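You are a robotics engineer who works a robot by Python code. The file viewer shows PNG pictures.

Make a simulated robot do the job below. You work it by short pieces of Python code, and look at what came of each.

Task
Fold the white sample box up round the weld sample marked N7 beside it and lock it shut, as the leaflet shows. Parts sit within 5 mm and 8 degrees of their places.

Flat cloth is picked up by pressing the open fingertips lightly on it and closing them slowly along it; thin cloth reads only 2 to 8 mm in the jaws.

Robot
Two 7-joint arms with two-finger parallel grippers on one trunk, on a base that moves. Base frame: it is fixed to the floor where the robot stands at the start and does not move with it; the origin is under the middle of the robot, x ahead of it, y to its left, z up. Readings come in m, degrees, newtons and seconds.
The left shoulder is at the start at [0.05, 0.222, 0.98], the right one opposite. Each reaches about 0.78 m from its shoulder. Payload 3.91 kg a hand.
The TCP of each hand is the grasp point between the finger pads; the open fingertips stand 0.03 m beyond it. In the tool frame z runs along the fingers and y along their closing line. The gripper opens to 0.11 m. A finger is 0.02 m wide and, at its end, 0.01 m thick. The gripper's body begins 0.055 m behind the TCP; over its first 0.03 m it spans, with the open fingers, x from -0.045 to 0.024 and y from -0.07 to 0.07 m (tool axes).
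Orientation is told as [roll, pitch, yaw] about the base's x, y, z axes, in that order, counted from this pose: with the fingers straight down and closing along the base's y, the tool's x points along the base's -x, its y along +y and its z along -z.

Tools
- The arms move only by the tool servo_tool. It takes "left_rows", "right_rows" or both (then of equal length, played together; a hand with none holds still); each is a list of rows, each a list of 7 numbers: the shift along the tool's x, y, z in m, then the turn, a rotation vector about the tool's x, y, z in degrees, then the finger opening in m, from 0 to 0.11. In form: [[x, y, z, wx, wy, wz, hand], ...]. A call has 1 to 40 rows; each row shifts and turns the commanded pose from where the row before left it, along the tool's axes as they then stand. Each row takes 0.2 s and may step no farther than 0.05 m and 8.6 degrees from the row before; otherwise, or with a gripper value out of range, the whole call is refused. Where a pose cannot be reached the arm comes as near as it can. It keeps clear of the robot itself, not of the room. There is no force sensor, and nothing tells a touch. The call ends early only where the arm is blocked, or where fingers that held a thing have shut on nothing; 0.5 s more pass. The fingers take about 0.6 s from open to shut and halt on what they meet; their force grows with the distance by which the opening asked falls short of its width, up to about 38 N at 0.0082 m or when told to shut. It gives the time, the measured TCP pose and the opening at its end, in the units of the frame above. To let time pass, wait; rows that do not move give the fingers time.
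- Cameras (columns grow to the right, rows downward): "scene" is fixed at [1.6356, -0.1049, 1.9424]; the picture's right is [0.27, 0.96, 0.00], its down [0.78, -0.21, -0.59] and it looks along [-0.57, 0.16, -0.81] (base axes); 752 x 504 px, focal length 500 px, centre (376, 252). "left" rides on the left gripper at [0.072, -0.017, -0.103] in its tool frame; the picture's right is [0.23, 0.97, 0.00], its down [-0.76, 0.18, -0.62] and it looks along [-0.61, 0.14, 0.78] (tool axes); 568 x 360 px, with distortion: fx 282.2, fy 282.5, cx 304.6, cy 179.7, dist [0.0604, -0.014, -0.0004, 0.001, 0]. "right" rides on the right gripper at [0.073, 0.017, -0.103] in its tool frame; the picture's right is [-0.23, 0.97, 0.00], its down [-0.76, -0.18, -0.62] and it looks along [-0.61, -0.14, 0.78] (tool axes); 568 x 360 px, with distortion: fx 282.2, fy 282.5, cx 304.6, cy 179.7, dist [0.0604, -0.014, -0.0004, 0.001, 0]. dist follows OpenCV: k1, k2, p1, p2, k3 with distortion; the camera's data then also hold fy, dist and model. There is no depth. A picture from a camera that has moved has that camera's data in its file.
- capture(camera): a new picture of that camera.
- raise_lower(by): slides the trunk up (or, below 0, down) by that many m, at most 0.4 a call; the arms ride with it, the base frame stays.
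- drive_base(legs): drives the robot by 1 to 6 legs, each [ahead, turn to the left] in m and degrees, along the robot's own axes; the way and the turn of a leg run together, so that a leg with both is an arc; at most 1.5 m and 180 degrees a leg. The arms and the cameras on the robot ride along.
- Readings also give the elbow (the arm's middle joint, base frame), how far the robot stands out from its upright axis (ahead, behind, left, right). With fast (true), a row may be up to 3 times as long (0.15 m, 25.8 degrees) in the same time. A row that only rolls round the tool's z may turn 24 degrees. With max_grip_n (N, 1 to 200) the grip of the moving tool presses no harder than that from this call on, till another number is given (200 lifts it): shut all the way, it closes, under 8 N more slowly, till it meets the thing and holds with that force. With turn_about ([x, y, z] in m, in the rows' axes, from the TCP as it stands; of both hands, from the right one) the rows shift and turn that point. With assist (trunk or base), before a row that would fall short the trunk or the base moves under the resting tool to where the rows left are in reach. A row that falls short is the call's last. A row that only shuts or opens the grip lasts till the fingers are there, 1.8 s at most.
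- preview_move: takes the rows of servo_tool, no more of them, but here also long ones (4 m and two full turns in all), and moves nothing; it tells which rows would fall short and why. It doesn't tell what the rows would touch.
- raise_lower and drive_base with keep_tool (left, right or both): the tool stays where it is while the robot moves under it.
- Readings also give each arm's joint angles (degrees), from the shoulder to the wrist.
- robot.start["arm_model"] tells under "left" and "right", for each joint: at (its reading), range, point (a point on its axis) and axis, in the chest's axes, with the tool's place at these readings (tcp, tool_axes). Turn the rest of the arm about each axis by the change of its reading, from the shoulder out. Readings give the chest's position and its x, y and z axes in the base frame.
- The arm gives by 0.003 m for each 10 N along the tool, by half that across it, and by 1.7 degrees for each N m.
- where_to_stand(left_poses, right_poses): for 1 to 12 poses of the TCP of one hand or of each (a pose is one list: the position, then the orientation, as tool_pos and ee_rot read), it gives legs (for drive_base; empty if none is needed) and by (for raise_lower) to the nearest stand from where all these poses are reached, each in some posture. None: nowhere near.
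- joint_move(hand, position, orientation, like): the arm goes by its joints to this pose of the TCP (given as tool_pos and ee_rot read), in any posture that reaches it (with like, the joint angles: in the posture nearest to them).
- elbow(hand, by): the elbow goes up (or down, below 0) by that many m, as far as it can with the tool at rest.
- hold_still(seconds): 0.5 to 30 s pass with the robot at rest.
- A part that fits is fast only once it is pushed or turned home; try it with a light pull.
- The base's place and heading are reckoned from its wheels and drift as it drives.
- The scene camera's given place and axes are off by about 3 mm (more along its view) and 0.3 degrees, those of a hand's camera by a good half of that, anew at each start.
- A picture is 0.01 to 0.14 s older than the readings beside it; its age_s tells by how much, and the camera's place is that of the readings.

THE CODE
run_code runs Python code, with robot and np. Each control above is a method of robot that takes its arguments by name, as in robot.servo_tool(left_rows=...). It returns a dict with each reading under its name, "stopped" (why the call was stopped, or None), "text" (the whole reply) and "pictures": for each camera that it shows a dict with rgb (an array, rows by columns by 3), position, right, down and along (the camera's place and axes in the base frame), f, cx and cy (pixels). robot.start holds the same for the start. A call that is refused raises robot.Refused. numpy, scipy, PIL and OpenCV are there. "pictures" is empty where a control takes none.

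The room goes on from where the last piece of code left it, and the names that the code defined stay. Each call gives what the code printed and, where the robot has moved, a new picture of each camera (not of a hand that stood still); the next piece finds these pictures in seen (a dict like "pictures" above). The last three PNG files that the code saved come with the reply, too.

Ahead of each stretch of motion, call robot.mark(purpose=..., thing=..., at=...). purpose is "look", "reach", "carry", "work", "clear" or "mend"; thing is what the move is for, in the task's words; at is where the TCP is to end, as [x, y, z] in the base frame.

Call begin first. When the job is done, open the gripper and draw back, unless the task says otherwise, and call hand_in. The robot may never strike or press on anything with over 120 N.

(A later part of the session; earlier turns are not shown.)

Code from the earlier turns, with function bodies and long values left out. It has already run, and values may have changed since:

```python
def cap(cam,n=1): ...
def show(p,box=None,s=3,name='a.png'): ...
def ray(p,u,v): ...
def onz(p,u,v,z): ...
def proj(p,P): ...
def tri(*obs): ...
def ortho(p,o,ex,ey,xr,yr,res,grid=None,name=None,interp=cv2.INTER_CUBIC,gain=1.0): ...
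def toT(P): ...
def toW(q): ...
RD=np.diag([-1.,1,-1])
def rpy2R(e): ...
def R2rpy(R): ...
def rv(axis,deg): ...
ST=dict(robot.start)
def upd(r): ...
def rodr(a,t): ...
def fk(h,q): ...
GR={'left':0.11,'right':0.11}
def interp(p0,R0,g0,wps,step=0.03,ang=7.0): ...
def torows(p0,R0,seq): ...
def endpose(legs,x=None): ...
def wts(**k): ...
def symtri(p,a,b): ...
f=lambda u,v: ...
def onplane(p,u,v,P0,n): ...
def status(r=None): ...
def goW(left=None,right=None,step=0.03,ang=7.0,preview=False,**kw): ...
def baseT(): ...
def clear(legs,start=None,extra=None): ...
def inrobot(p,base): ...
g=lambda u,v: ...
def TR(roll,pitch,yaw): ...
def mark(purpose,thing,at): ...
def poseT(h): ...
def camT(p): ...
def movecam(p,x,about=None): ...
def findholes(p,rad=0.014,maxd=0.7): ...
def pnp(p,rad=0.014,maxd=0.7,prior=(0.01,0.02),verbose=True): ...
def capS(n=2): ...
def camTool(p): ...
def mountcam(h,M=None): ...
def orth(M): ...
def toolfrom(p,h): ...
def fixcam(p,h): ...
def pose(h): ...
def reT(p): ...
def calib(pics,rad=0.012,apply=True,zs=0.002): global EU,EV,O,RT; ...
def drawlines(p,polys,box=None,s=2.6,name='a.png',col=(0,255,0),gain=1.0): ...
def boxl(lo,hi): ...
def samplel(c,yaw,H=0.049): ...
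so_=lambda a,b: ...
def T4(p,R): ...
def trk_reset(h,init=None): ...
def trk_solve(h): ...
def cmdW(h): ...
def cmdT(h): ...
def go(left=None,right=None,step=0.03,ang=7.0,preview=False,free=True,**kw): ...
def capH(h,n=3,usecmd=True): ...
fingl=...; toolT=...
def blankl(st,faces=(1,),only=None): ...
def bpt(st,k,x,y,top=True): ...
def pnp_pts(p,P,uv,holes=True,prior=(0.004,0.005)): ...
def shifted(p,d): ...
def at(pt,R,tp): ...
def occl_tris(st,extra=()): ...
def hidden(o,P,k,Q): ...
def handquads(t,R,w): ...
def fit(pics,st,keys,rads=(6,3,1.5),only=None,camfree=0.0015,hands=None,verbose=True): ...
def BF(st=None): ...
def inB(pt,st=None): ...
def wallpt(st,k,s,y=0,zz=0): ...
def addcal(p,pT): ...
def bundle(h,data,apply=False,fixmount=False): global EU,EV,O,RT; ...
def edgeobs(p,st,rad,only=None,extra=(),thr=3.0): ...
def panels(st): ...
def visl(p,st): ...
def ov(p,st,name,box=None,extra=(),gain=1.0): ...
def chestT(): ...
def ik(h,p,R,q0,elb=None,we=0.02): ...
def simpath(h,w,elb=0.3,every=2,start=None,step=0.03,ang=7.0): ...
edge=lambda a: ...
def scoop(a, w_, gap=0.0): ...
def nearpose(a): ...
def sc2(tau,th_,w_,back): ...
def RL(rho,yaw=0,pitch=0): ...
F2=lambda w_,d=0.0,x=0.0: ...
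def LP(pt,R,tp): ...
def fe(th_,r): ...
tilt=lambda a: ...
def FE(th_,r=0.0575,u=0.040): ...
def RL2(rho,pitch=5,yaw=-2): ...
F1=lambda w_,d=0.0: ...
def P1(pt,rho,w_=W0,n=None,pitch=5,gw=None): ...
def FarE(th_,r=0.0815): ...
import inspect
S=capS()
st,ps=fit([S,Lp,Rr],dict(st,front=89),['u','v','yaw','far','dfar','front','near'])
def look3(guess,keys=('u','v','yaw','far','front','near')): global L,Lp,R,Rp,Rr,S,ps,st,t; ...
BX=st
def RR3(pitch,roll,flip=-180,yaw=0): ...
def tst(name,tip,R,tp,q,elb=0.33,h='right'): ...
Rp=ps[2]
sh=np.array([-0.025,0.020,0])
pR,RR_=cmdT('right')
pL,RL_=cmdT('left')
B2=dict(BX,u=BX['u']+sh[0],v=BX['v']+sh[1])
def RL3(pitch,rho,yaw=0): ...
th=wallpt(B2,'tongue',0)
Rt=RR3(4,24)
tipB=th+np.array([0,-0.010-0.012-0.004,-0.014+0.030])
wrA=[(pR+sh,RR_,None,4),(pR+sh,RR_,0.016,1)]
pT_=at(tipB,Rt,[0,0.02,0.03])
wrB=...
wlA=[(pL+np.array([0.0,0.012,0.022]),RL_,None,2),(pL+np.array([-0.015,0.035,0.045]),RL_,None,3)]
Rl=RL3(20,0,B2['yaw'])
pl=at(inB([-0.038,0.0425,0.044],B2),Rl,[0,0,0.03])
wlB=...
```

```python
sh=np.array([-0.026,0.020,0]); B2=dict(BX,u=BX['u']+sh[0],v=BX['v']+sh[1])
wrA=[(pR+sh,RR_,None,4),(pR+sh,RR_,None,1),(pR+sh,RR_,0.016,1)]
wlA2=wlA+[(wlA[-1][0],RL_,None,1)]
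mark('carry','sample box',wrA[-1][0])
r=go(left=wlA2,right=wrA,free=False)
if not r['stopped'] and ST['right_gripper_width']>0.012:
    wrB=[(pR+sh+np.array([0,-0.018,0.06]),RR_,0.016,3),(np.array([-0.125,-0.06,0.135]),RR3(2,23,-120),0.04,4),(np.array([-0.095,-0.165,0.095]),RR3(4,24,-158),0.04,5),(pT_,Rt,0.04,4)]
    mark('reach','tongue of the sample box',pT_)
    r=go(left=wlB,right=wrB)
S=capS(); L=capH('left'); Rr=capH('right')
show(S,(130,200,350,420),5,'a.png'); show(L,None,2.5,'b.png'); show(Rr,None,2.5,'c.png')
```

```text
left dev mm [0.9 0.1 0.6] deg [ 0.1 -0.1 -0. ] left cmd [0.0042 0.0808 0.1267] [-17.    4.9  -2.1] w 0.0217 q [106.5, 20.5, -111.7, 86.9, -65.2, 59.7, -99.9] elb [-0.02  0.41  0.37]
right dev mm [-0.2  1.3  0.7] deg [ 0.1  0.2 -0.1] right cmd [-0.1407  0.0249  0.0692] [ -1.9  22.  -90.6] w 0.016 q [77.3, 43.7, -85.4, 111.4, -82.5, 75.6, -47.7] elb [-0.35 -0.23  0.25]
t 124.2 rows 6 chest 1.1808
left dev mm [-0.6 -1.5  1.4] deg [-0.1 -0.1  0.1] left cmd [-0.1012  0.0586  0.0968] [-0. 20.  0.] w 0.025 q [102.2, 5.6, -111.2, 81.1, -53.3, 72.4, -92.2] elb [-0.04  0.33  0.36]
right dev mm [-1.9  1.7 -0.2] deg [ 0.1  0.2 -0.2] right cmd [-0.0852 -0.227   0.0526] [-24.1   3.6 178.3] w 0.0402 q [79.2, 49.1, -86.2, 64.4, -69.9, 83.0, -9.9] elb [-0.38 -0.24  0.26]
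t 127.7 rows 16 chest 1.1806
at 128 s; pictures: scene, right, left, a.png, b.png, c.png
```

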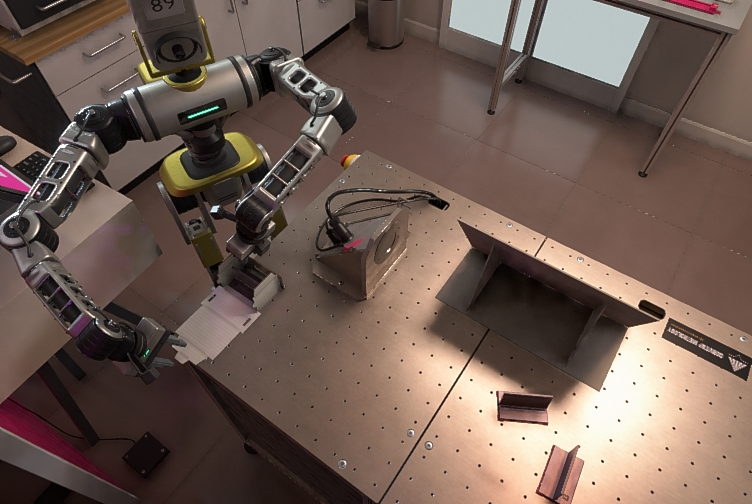

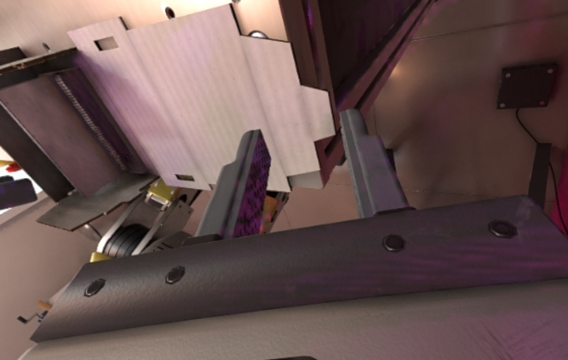

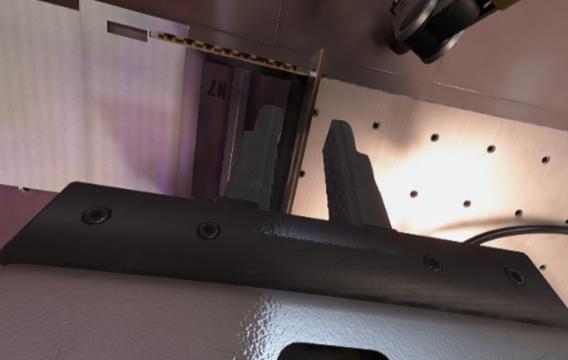

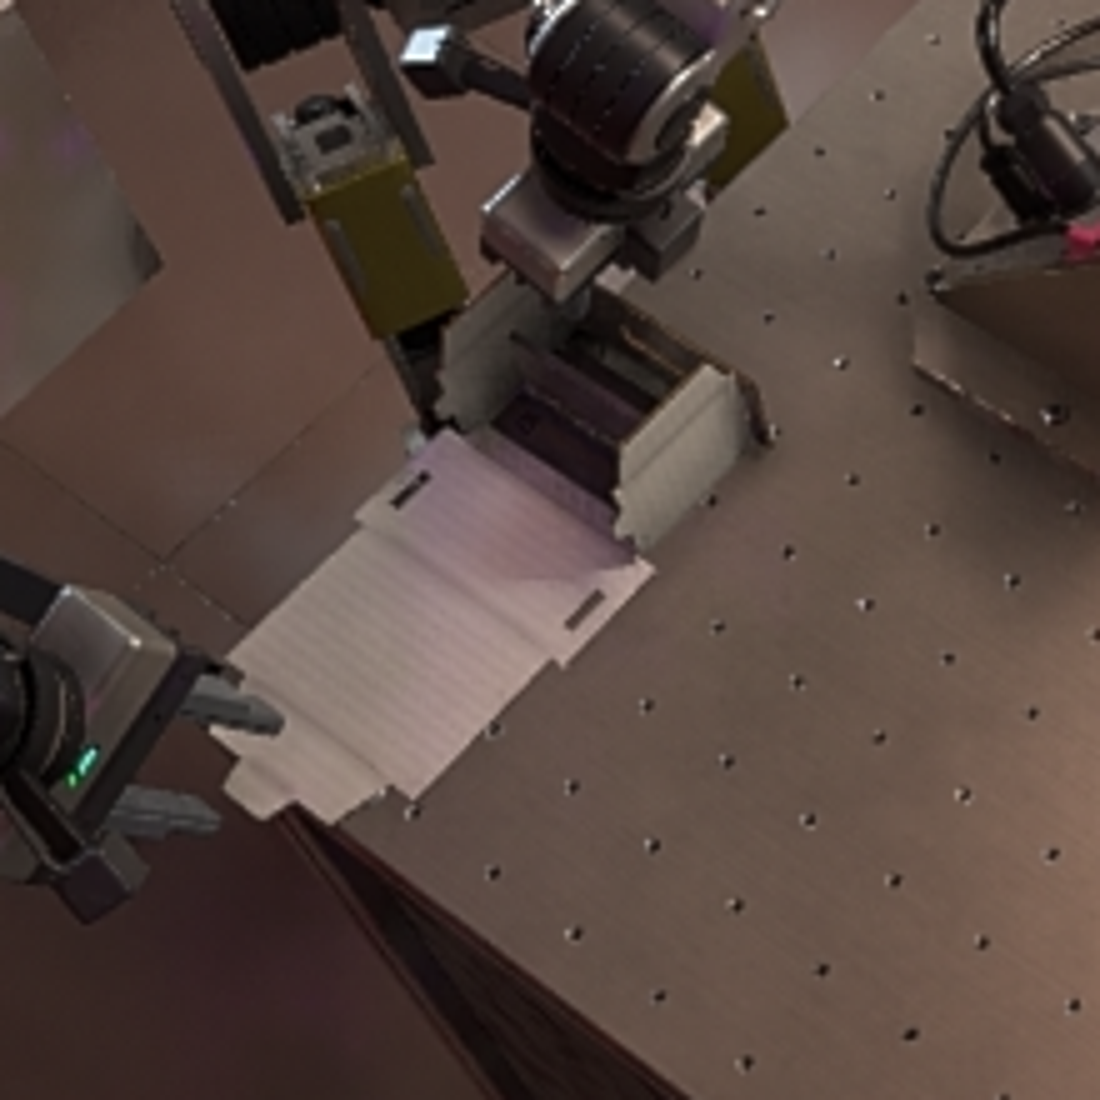

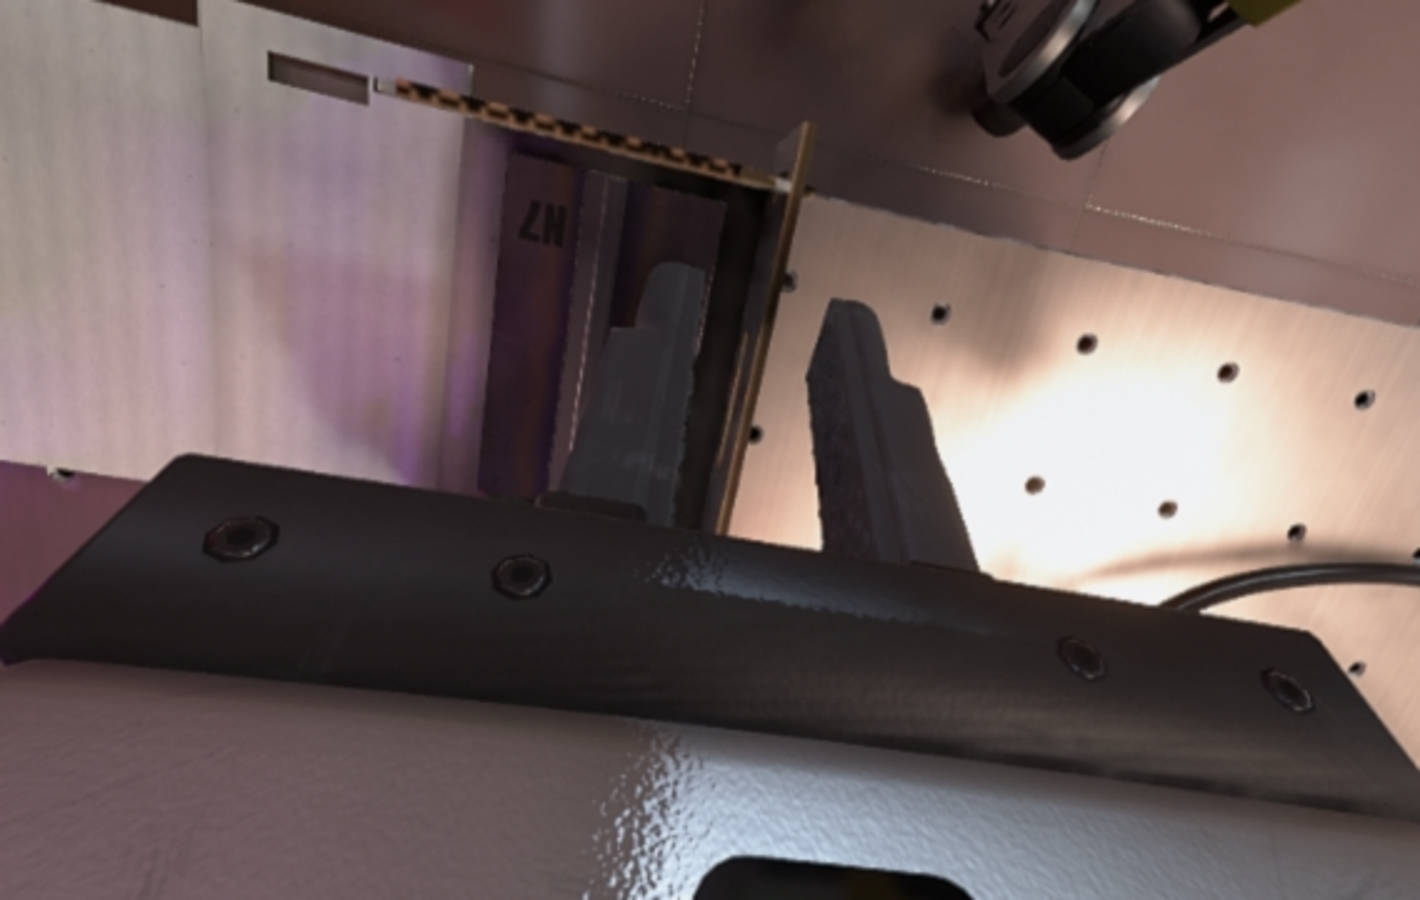

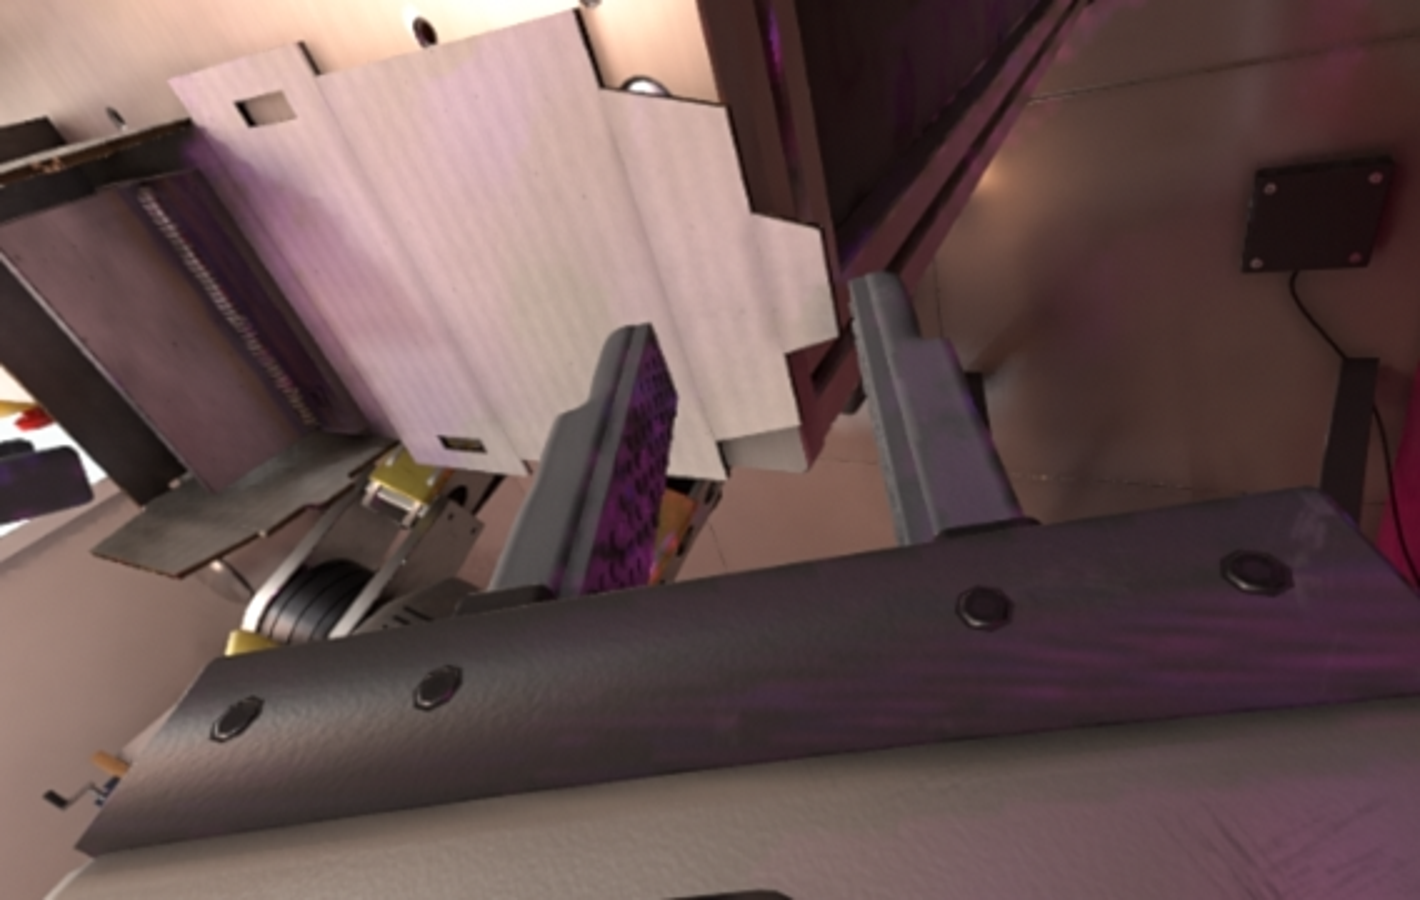

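```python
Lp,ob=pnp(L,0.008)
st,ps=fit([S],dict(B2),['u','v','yaw'],rads=(6,3,1.5))
st,ps=fit([S,Lp,Rr],st,['u','v','yaw','far','near','front'],camfree=0.003)
BX=st; c,RB=BF()
for h,p in (('left',ps[1]),('right',ps[2])):
    t,R=toolT(p); print(h,'true-cmd',(t-cmdT(h)[0])*1000,R2rpy(R))
t,R=toolT(ps[2]); offR=t-cmdT('right')[0]
th=wallpt(BX,'tongue',0); print('th',th,'B',t+R@[0,0.02,0.03]-th,'A',t+R@[0,-0.02,0.03]-th)
ov(ps[2],st,'a.png',extra=fingl(t,R,0.04))
tl,Rl_=toolT(ps[1]); ov(ps[1],st,'b.png',extra=fingl(tl,Rl_,0.025)+samplel(inB([0,0,0.0025]),BX['yaw'],0.0485) if False else fingl(tl,Rl_,0.025)); print(RB.T@(tl+Rl_@[0,0,0.03]-c))
for uv in ((700/2.5,3),(722/2.5,98/2.5),(806/2.5,470/2.5)): print(onz(ps[2],*uv,0))
```

```text
holes 6 med err 0.1 bad 0 dpos mm [-1.2687 -2.6814  1.9888] drot [ 0.1047 -0.0288 -0.0707]
fit {'u': -0.0824, 'v': 0.0166, 'yaw': 0.3} cam mm [] n 375 inl 0.85
fit {'u': -0.0815, 'v': 0.0167, 'yaw': 0.0, 'far': 92.5, 'near': 91.6, 'front': 90.0} cam mm [ 0.7 -0.7 -2.5  0.6 -1.2  1.7] n 755 inl 0.91
left true-cmd [-0.4884 -3.2051 -0.4846] [ 0.0796 19.988   0.0009]
right true-cmd [ 0.6362 -1.2064  1.6535] [-24.0922   3.59   178.261 ]
th [-0.0815 -0.2073  0.0013] B [-0.001  -0.027   0.0175] A [-0.0009  0.0096  0.0338]
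[-0.0304  0.0388  0.0682]
[-0.0239 -0.2056  0.    ]
[-0.0401 -0.2058  0.    ]
[-0.1404 -0.2044  0.    ]
at 128 s; pictures: a.png, b.png
```

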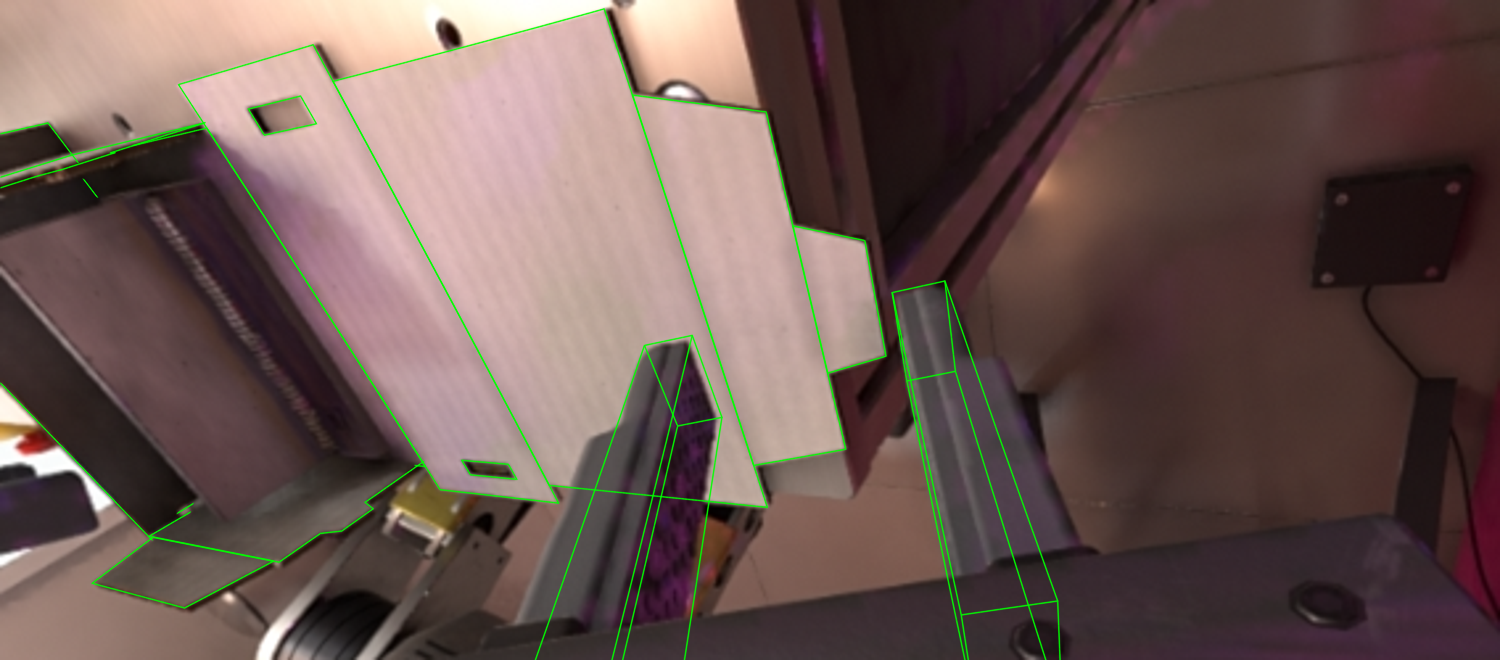

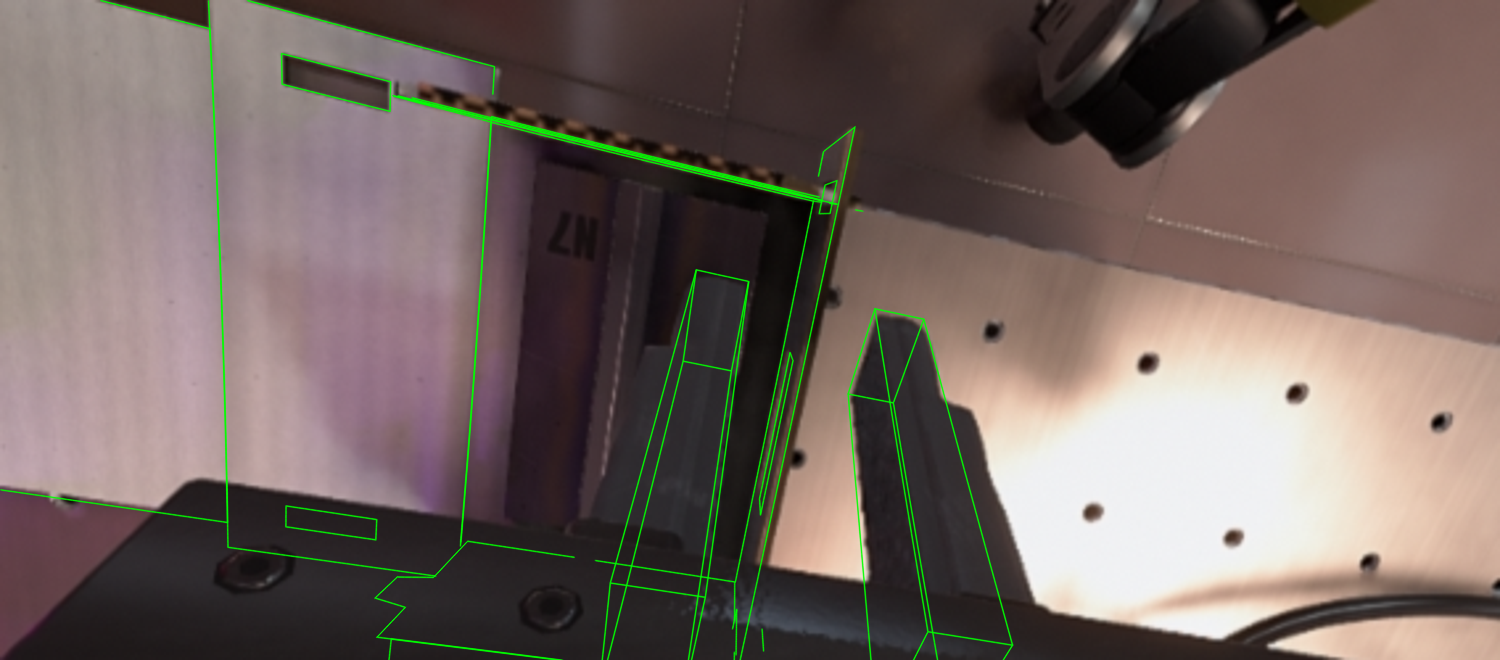

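```python
offL=np.array([-0.0005,-0.003,0.001]); offR=np.array([0.0006,-0.0012,0.0012])
Rl=RL3(20,-0.4,BX['yaw']); pl=at(inB([-0.036,0.0425,0.044]),Rl,[0,0,0.03])-offL
def PB(v,z,w_,rho=None,gw=None,n=1):
    if rho is None:
        dz=1.9-z; rho=np.degrees(np.arcsin(dz/(w_ if dz>0 else w_+8)))
    R=RR3(0,rho,-180,BX['yaw']); RBz=rv([0,0,1],BX['yaw'])
    return (at(th+RBz@np.array([0,v,z])*0.001,R,[0,w_/2000,0.03])-offR,R,(w_ if gw is None else gw)/1000,n)
wr=[PB(-21,0,40,24,n=3),PB(-12,-14.3,40,n=4)]
wl=[(pl,Rl,0.024,4),(pl,Rl,0.024,1),(pl,Rl,0.0,2)]
mark('reach','front wall and tongue of the sample box',wr[-1][0])
r=go(left=wl,right=wr,free=False)
S=capS(); L=capH('left'); Rr=capH('right')
st,ps=fit([S,L,Rr],BX,['u','v','yaw','front','tongue'],camfree=0.003)
t,R=toolT(ps[2]); print('right true-cmd',(t-cmdT('right')[0])*1000); th2=wallpt(st,'tongue',0); print('B',t+R@[0,0.02,0.03]-th2,'A',t+R@[0,-0.02,0.03]-th2)
ov(ps[2],st,'a.png',box=(200,30,440,200),extra=fingl(t,R,0.04)); show(L,None,2.5,'b.png'); show(S,(130,280,290,400),8,'c.png')
```

```text
left dev mm [ 0.5 -2.5  0.9] deg [ 0.1  0.2 -0. ] left cmd [-0.1068  0.062   0.0712] [ 0.4 20.   0.1] w 0.0019 q [99.6, 5.2, -112.6, 81.6, -55.2, 70.2, -91.9] elb [-0.03  0.33  0.34]
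right dev mm [1.3 0.6 0.4] deg [ 0.1 -0.3 -0. ] right cmd [-0.0821 -0.212   0.0213] [ -23.9    0.  -180. ] w 0.0401 q [76.7, 45.0, -87.6, 61.0, -70.9, 82.8, -10.6] elb [-0.36 -0.24  0.25]
t 129.5 rows 7 chest 1.1806
fit {'u': -0.0816, 'v': 0.0165, 'yaw': 0.1, 'front': 90.2, 'tongue': -0.6} cam mm [-0.1 -0.8 -0.1  1.6 -1.2  1.1] n 630 inl 0.91
right true-cmd [ 1.561  -1.205   1.0531]
B [ 0.0006 -0.0119 -0.0144] A [0.0006 0.0247 0.0018]
at 129 s; pictures: scene, right, left, a.png, b.png, c.png
```

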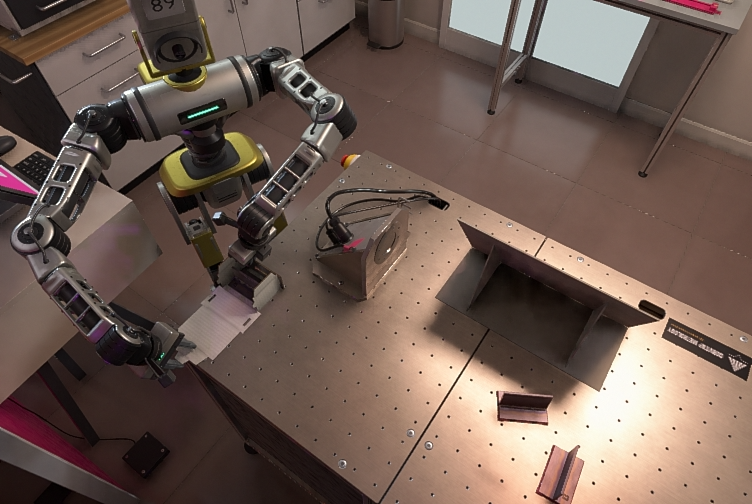

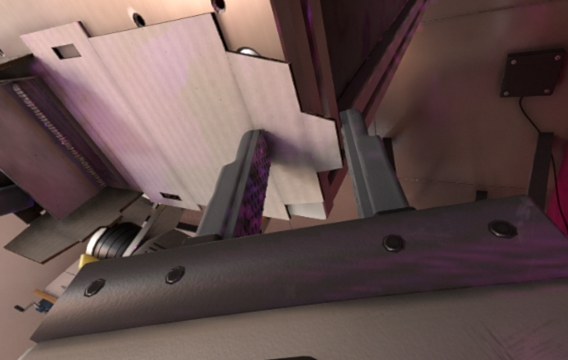

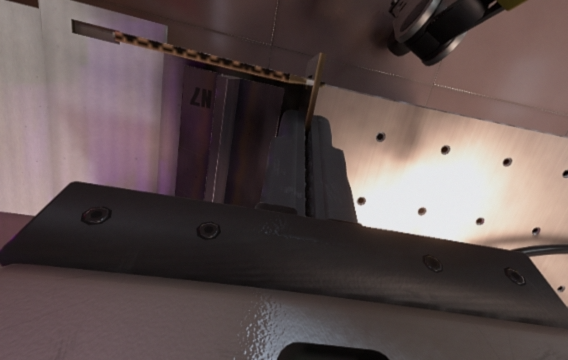

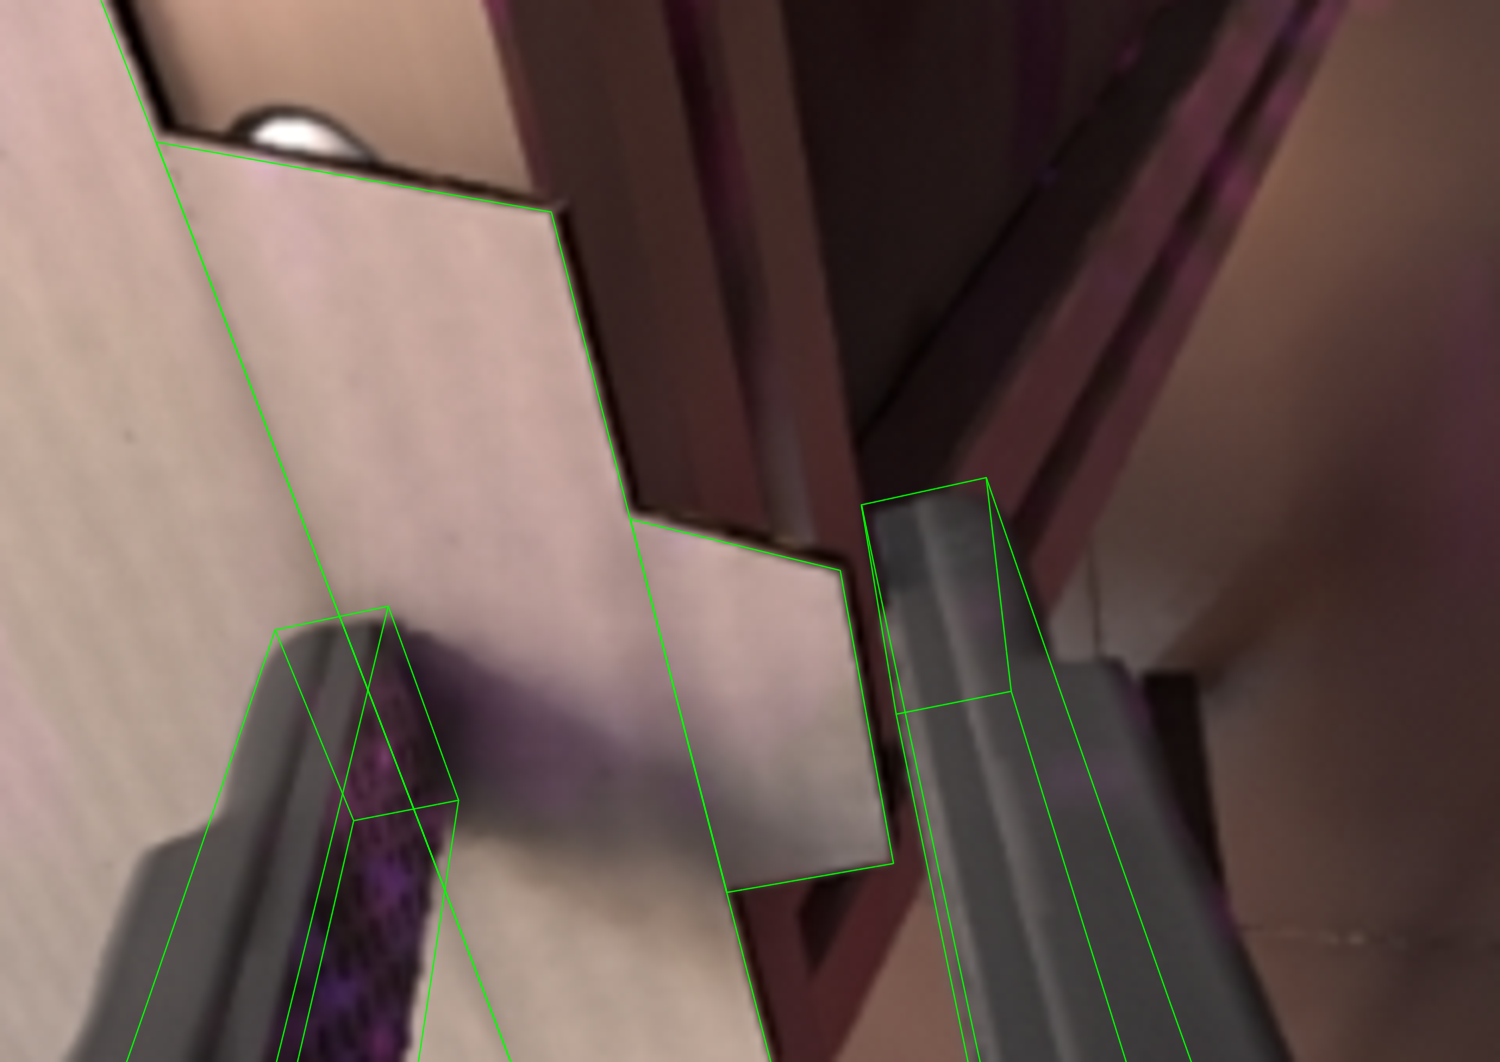

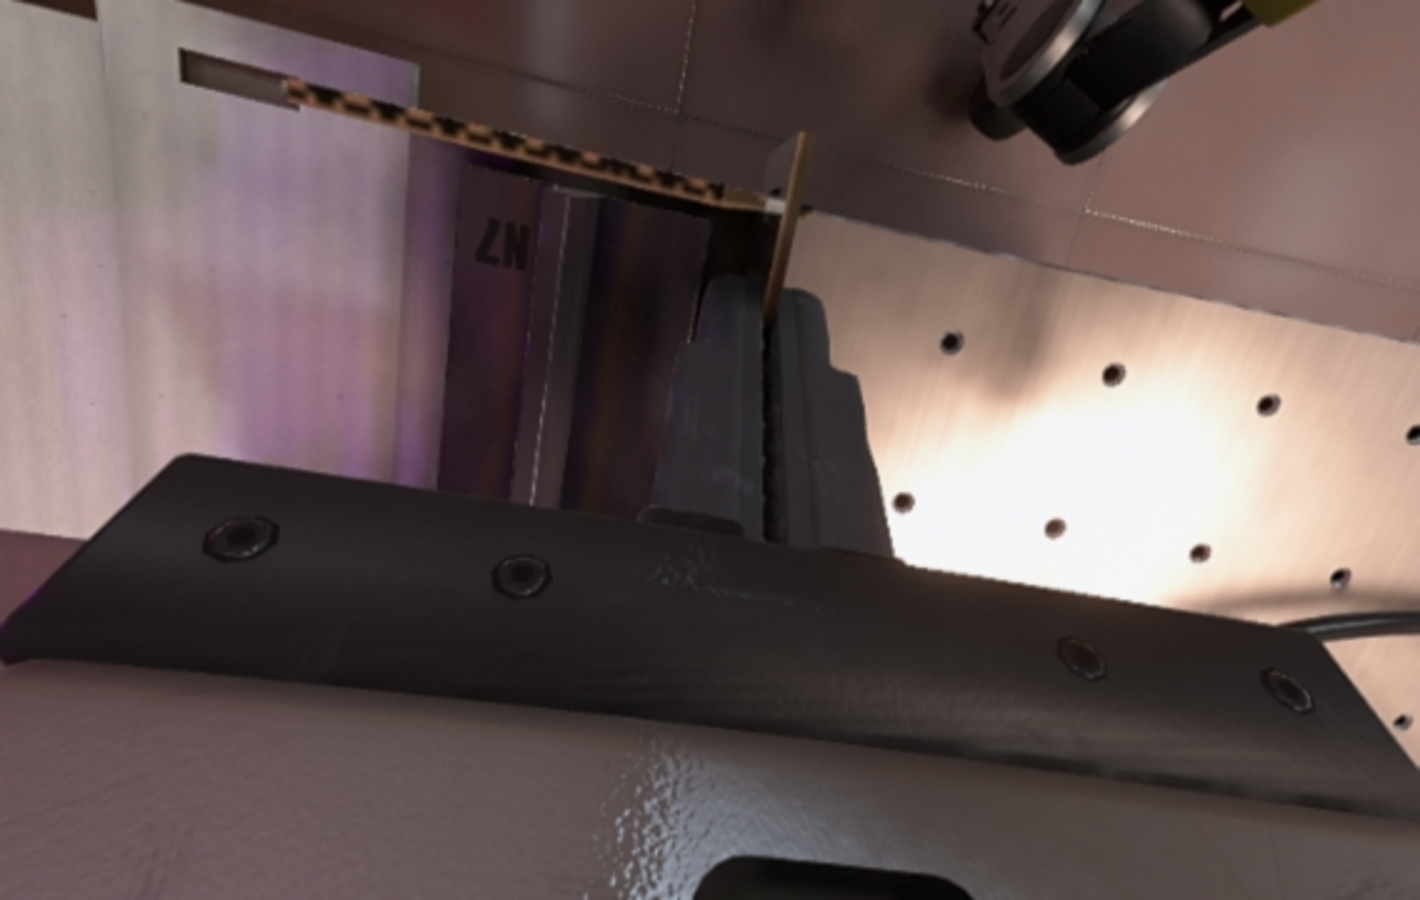

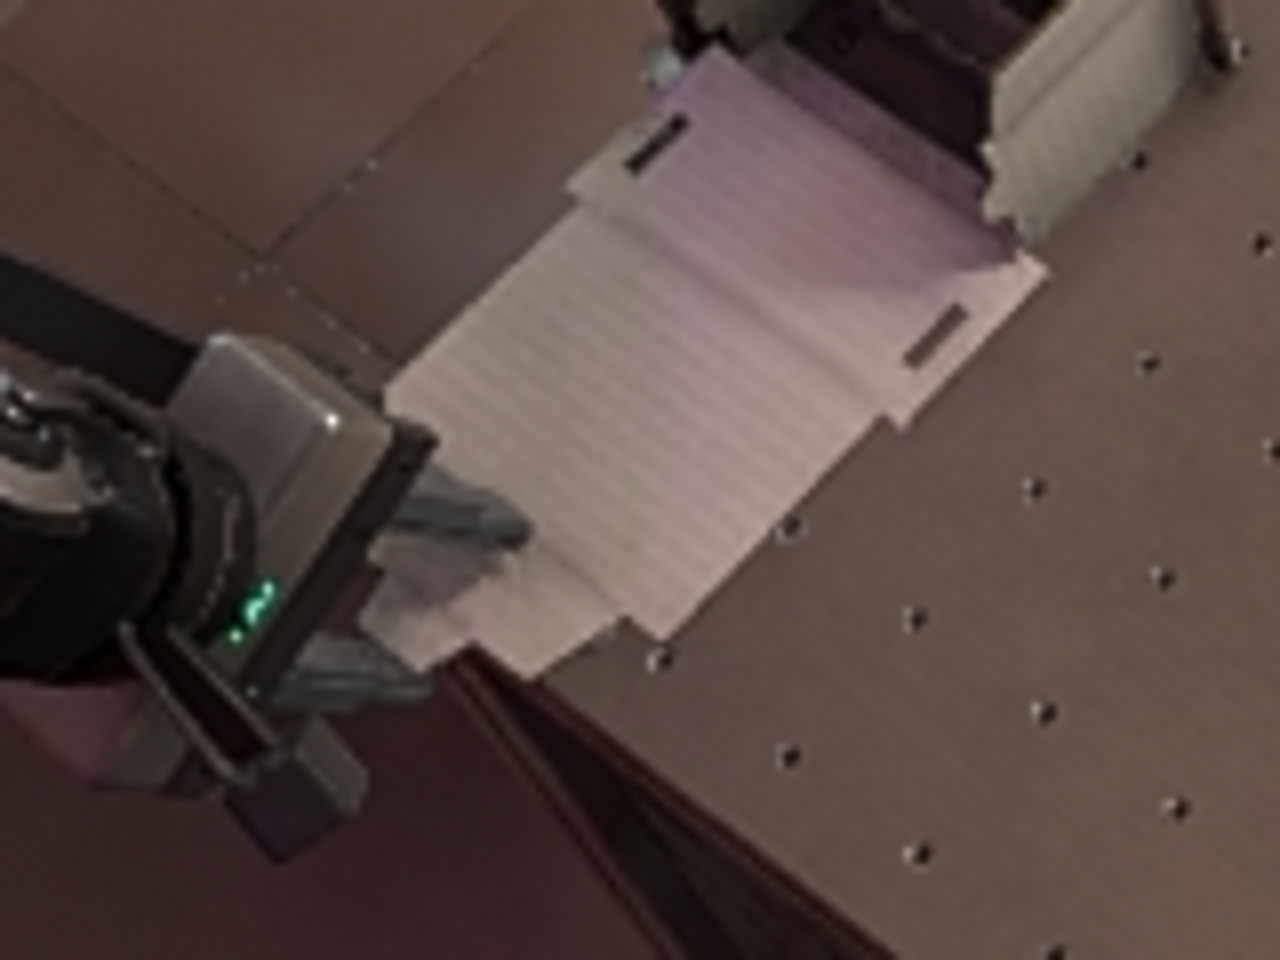

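```python
BX=st; th=wallpt(BX,'tongue',0); offR=np.array([0.001,-0.0012,0.0012])
path=[(-11.2,-11.5,40),(-10.8,-8.5,40),(-10.3,-5,40),(-9.3,-1.5,40),(-8,2,36),(-6,5.5,36),(-3.5,9,32),(-0.5,11.3,28),(2.5,11.8,24),(5.2,11,24)]
gws=[40]+[p[2] for p in path[:-1]]
wr=[PB(*p,gw=g_) for p,g_ in zip(path,gws)]
print([round(R2rpy(w[1])[0],1) for w in wr])
mark('work','tongue of the sample box',wr[-1][0])
r=go(right=wr,free=False)
S=capS(); Rr=capH('right')
st,ps=fit([S,Rr],dict(BX,tongue=120),['u','v','yaw','flap','tongue'],camfree=0.003)
t,R=toolT(ps[1]); print('right true-cmd',(t-cmdT('right')[0])*1000); th2=wallpt(st,'tongue',0); print('B',t+R@[0,0.012,0.03]-th2,'A',t+R@[0,-0.012,0.03]-th2)
ov(ps[1],st,'a.png',box=(200,30,440,200),extra=fingl(t,R,0.024)); show(Rr,(200,30,440,200),6,'b.png'); show(S,(130,280,290,400),8,'c.png')
```

```text
[np.float64(-19.6), np.float64(-15.1), np.float64(-9.9), np.float64(-4.9), np.float64(0.1), np.float64(4.7), np.float64(10.2), np.float64(15.1), np.float64(18.0), np.float64(16.5)]
right dev mm [ 2.6 -0.   1.6] deg [-0.7 -0.3  0. ] right cmd [-0.0822 -0.181   0.0364] [  16.5    0.  -179.9] w 0.0244 q [89.1, 41.9, -103.7, 90.7, -106.5, 83.3, 28.8] elb [-0.34 -0.23  0.29]
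t 131.8 rows 10 chest 1.1793
fit {'u': -0.0821, 'v': 0.0174, 'yaw': 0.4, 'flap': 6.1, 'tongue': 121.5} cam mm [ 2.2 -2.6  2.2] n 362 inl 0.88
right true-cmd [ 2.1877 -2.6459  2.1609]
B [0.0006 0.0028 0.0087] A [0.0006 0.0258 0.0019]
at 132 s; pictures: scene, right, a.png, b.png, c.png
```

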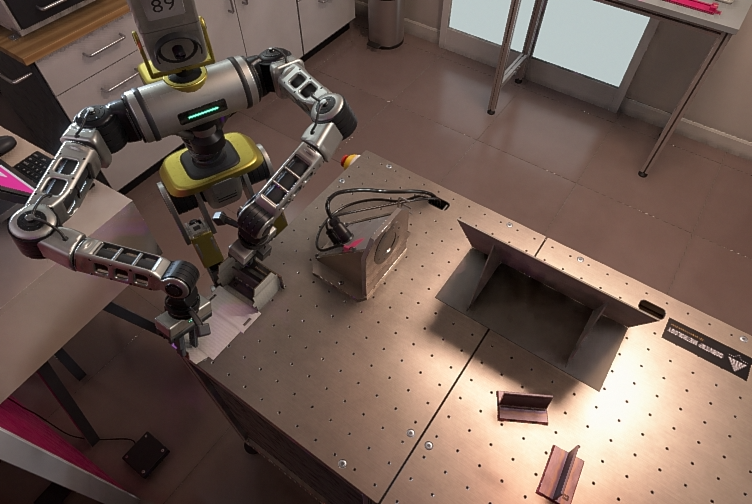

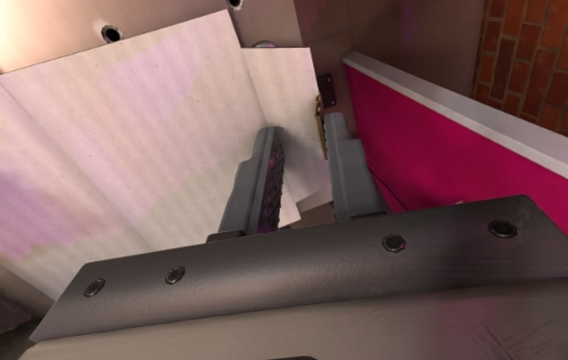

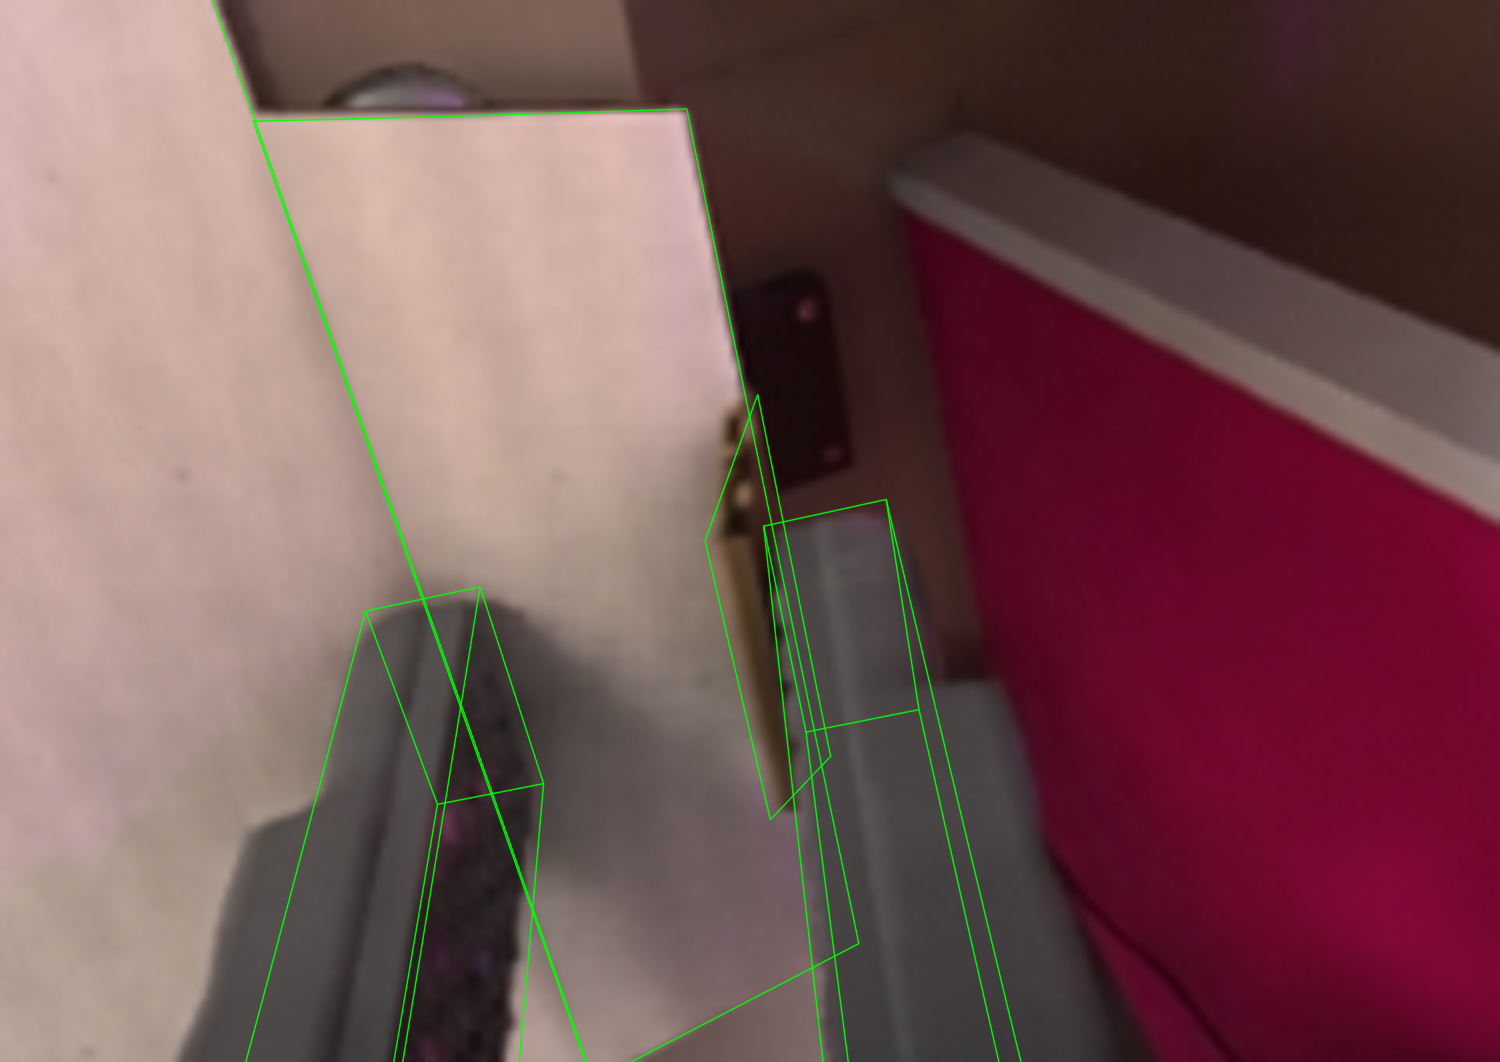

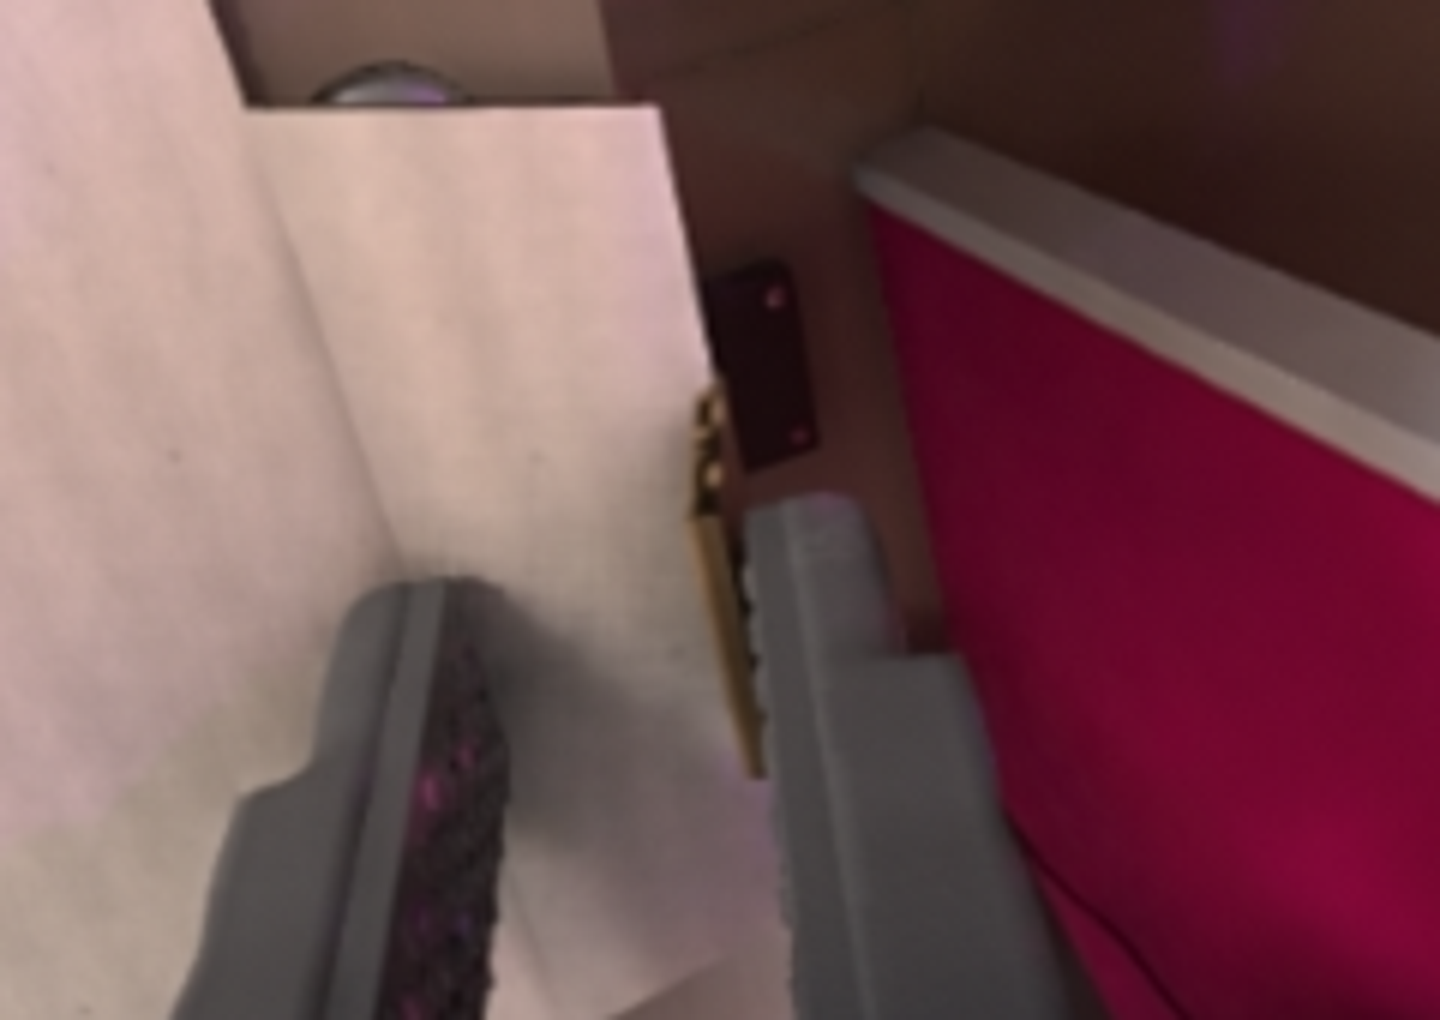

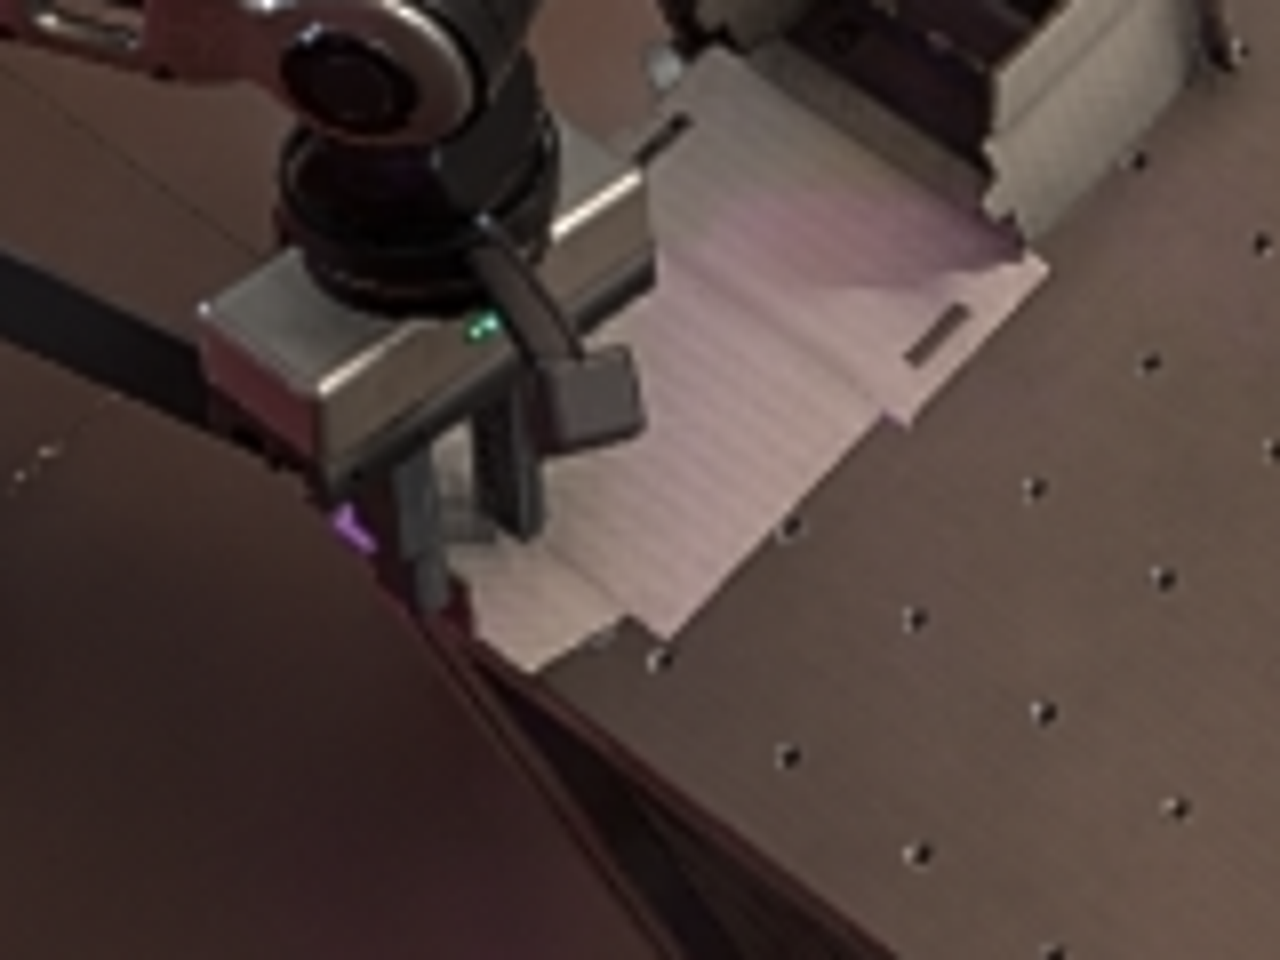

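```python
offR=np.array([0.0015,-0.0024,0.0018])
wr=[PB(5.2,11.2,24),PB(7,9.8,20,gw=24),PB(8.3,8.3,20),PB(9,6.8,20)]
mark('work','tongue of the sample box',wr[-1][0])
r=go(right=wr,free=False)
S=capS(); Rr=capH('right')
st,ps=fit([S,Rr],dict(BX,tongue=145),['u','v','yaw','flap','tongue'],camfree=0.003)
t,R=toolT(ps[1]); print('right true-cmd',(t-cmdT('right')[0])*1000); th2=wallpt(st,'tongue',0); print('B',t+R@[0,0.01,0.03]-th2,'A',t+R@[0,-0.01,0.03]-th2)
ov(ps[1],st,'a.png',box=(200,30,440,200),extra=fingl(t,R,0.020)); show(Rr,(200,30,440,200),6,'b.png')
```

```text
right dev mm [0.3 1.6 1.6] deg [-0.3  0.1  0.2] right cmd [-0.0827 -0.181   0.0341] [  10.1    0.  -179.9] w 0.02 q [87.9, 43.4, -101.3, 88.5, -101.0, 81.3, 23.7] elb [-0.35 -0.23  0.29]
t 133.3 rows 4 chest 1.1792
fit {'u': -0.0818, 'v': 0.0175, 'yaw': 0.2, 'flap': 0.5, 'tongue': 150.3} cam mm [ 2.1 -0.5  2.5] n 377 inl 0.86
right true-cmd [ 2.0664 -0.4831  2.5063]
B [0.0004 0.01   0.0072] A [0.0004 0.0297 0.0037]
at 133 s; pictures: scene, right, a.png, b.png
```

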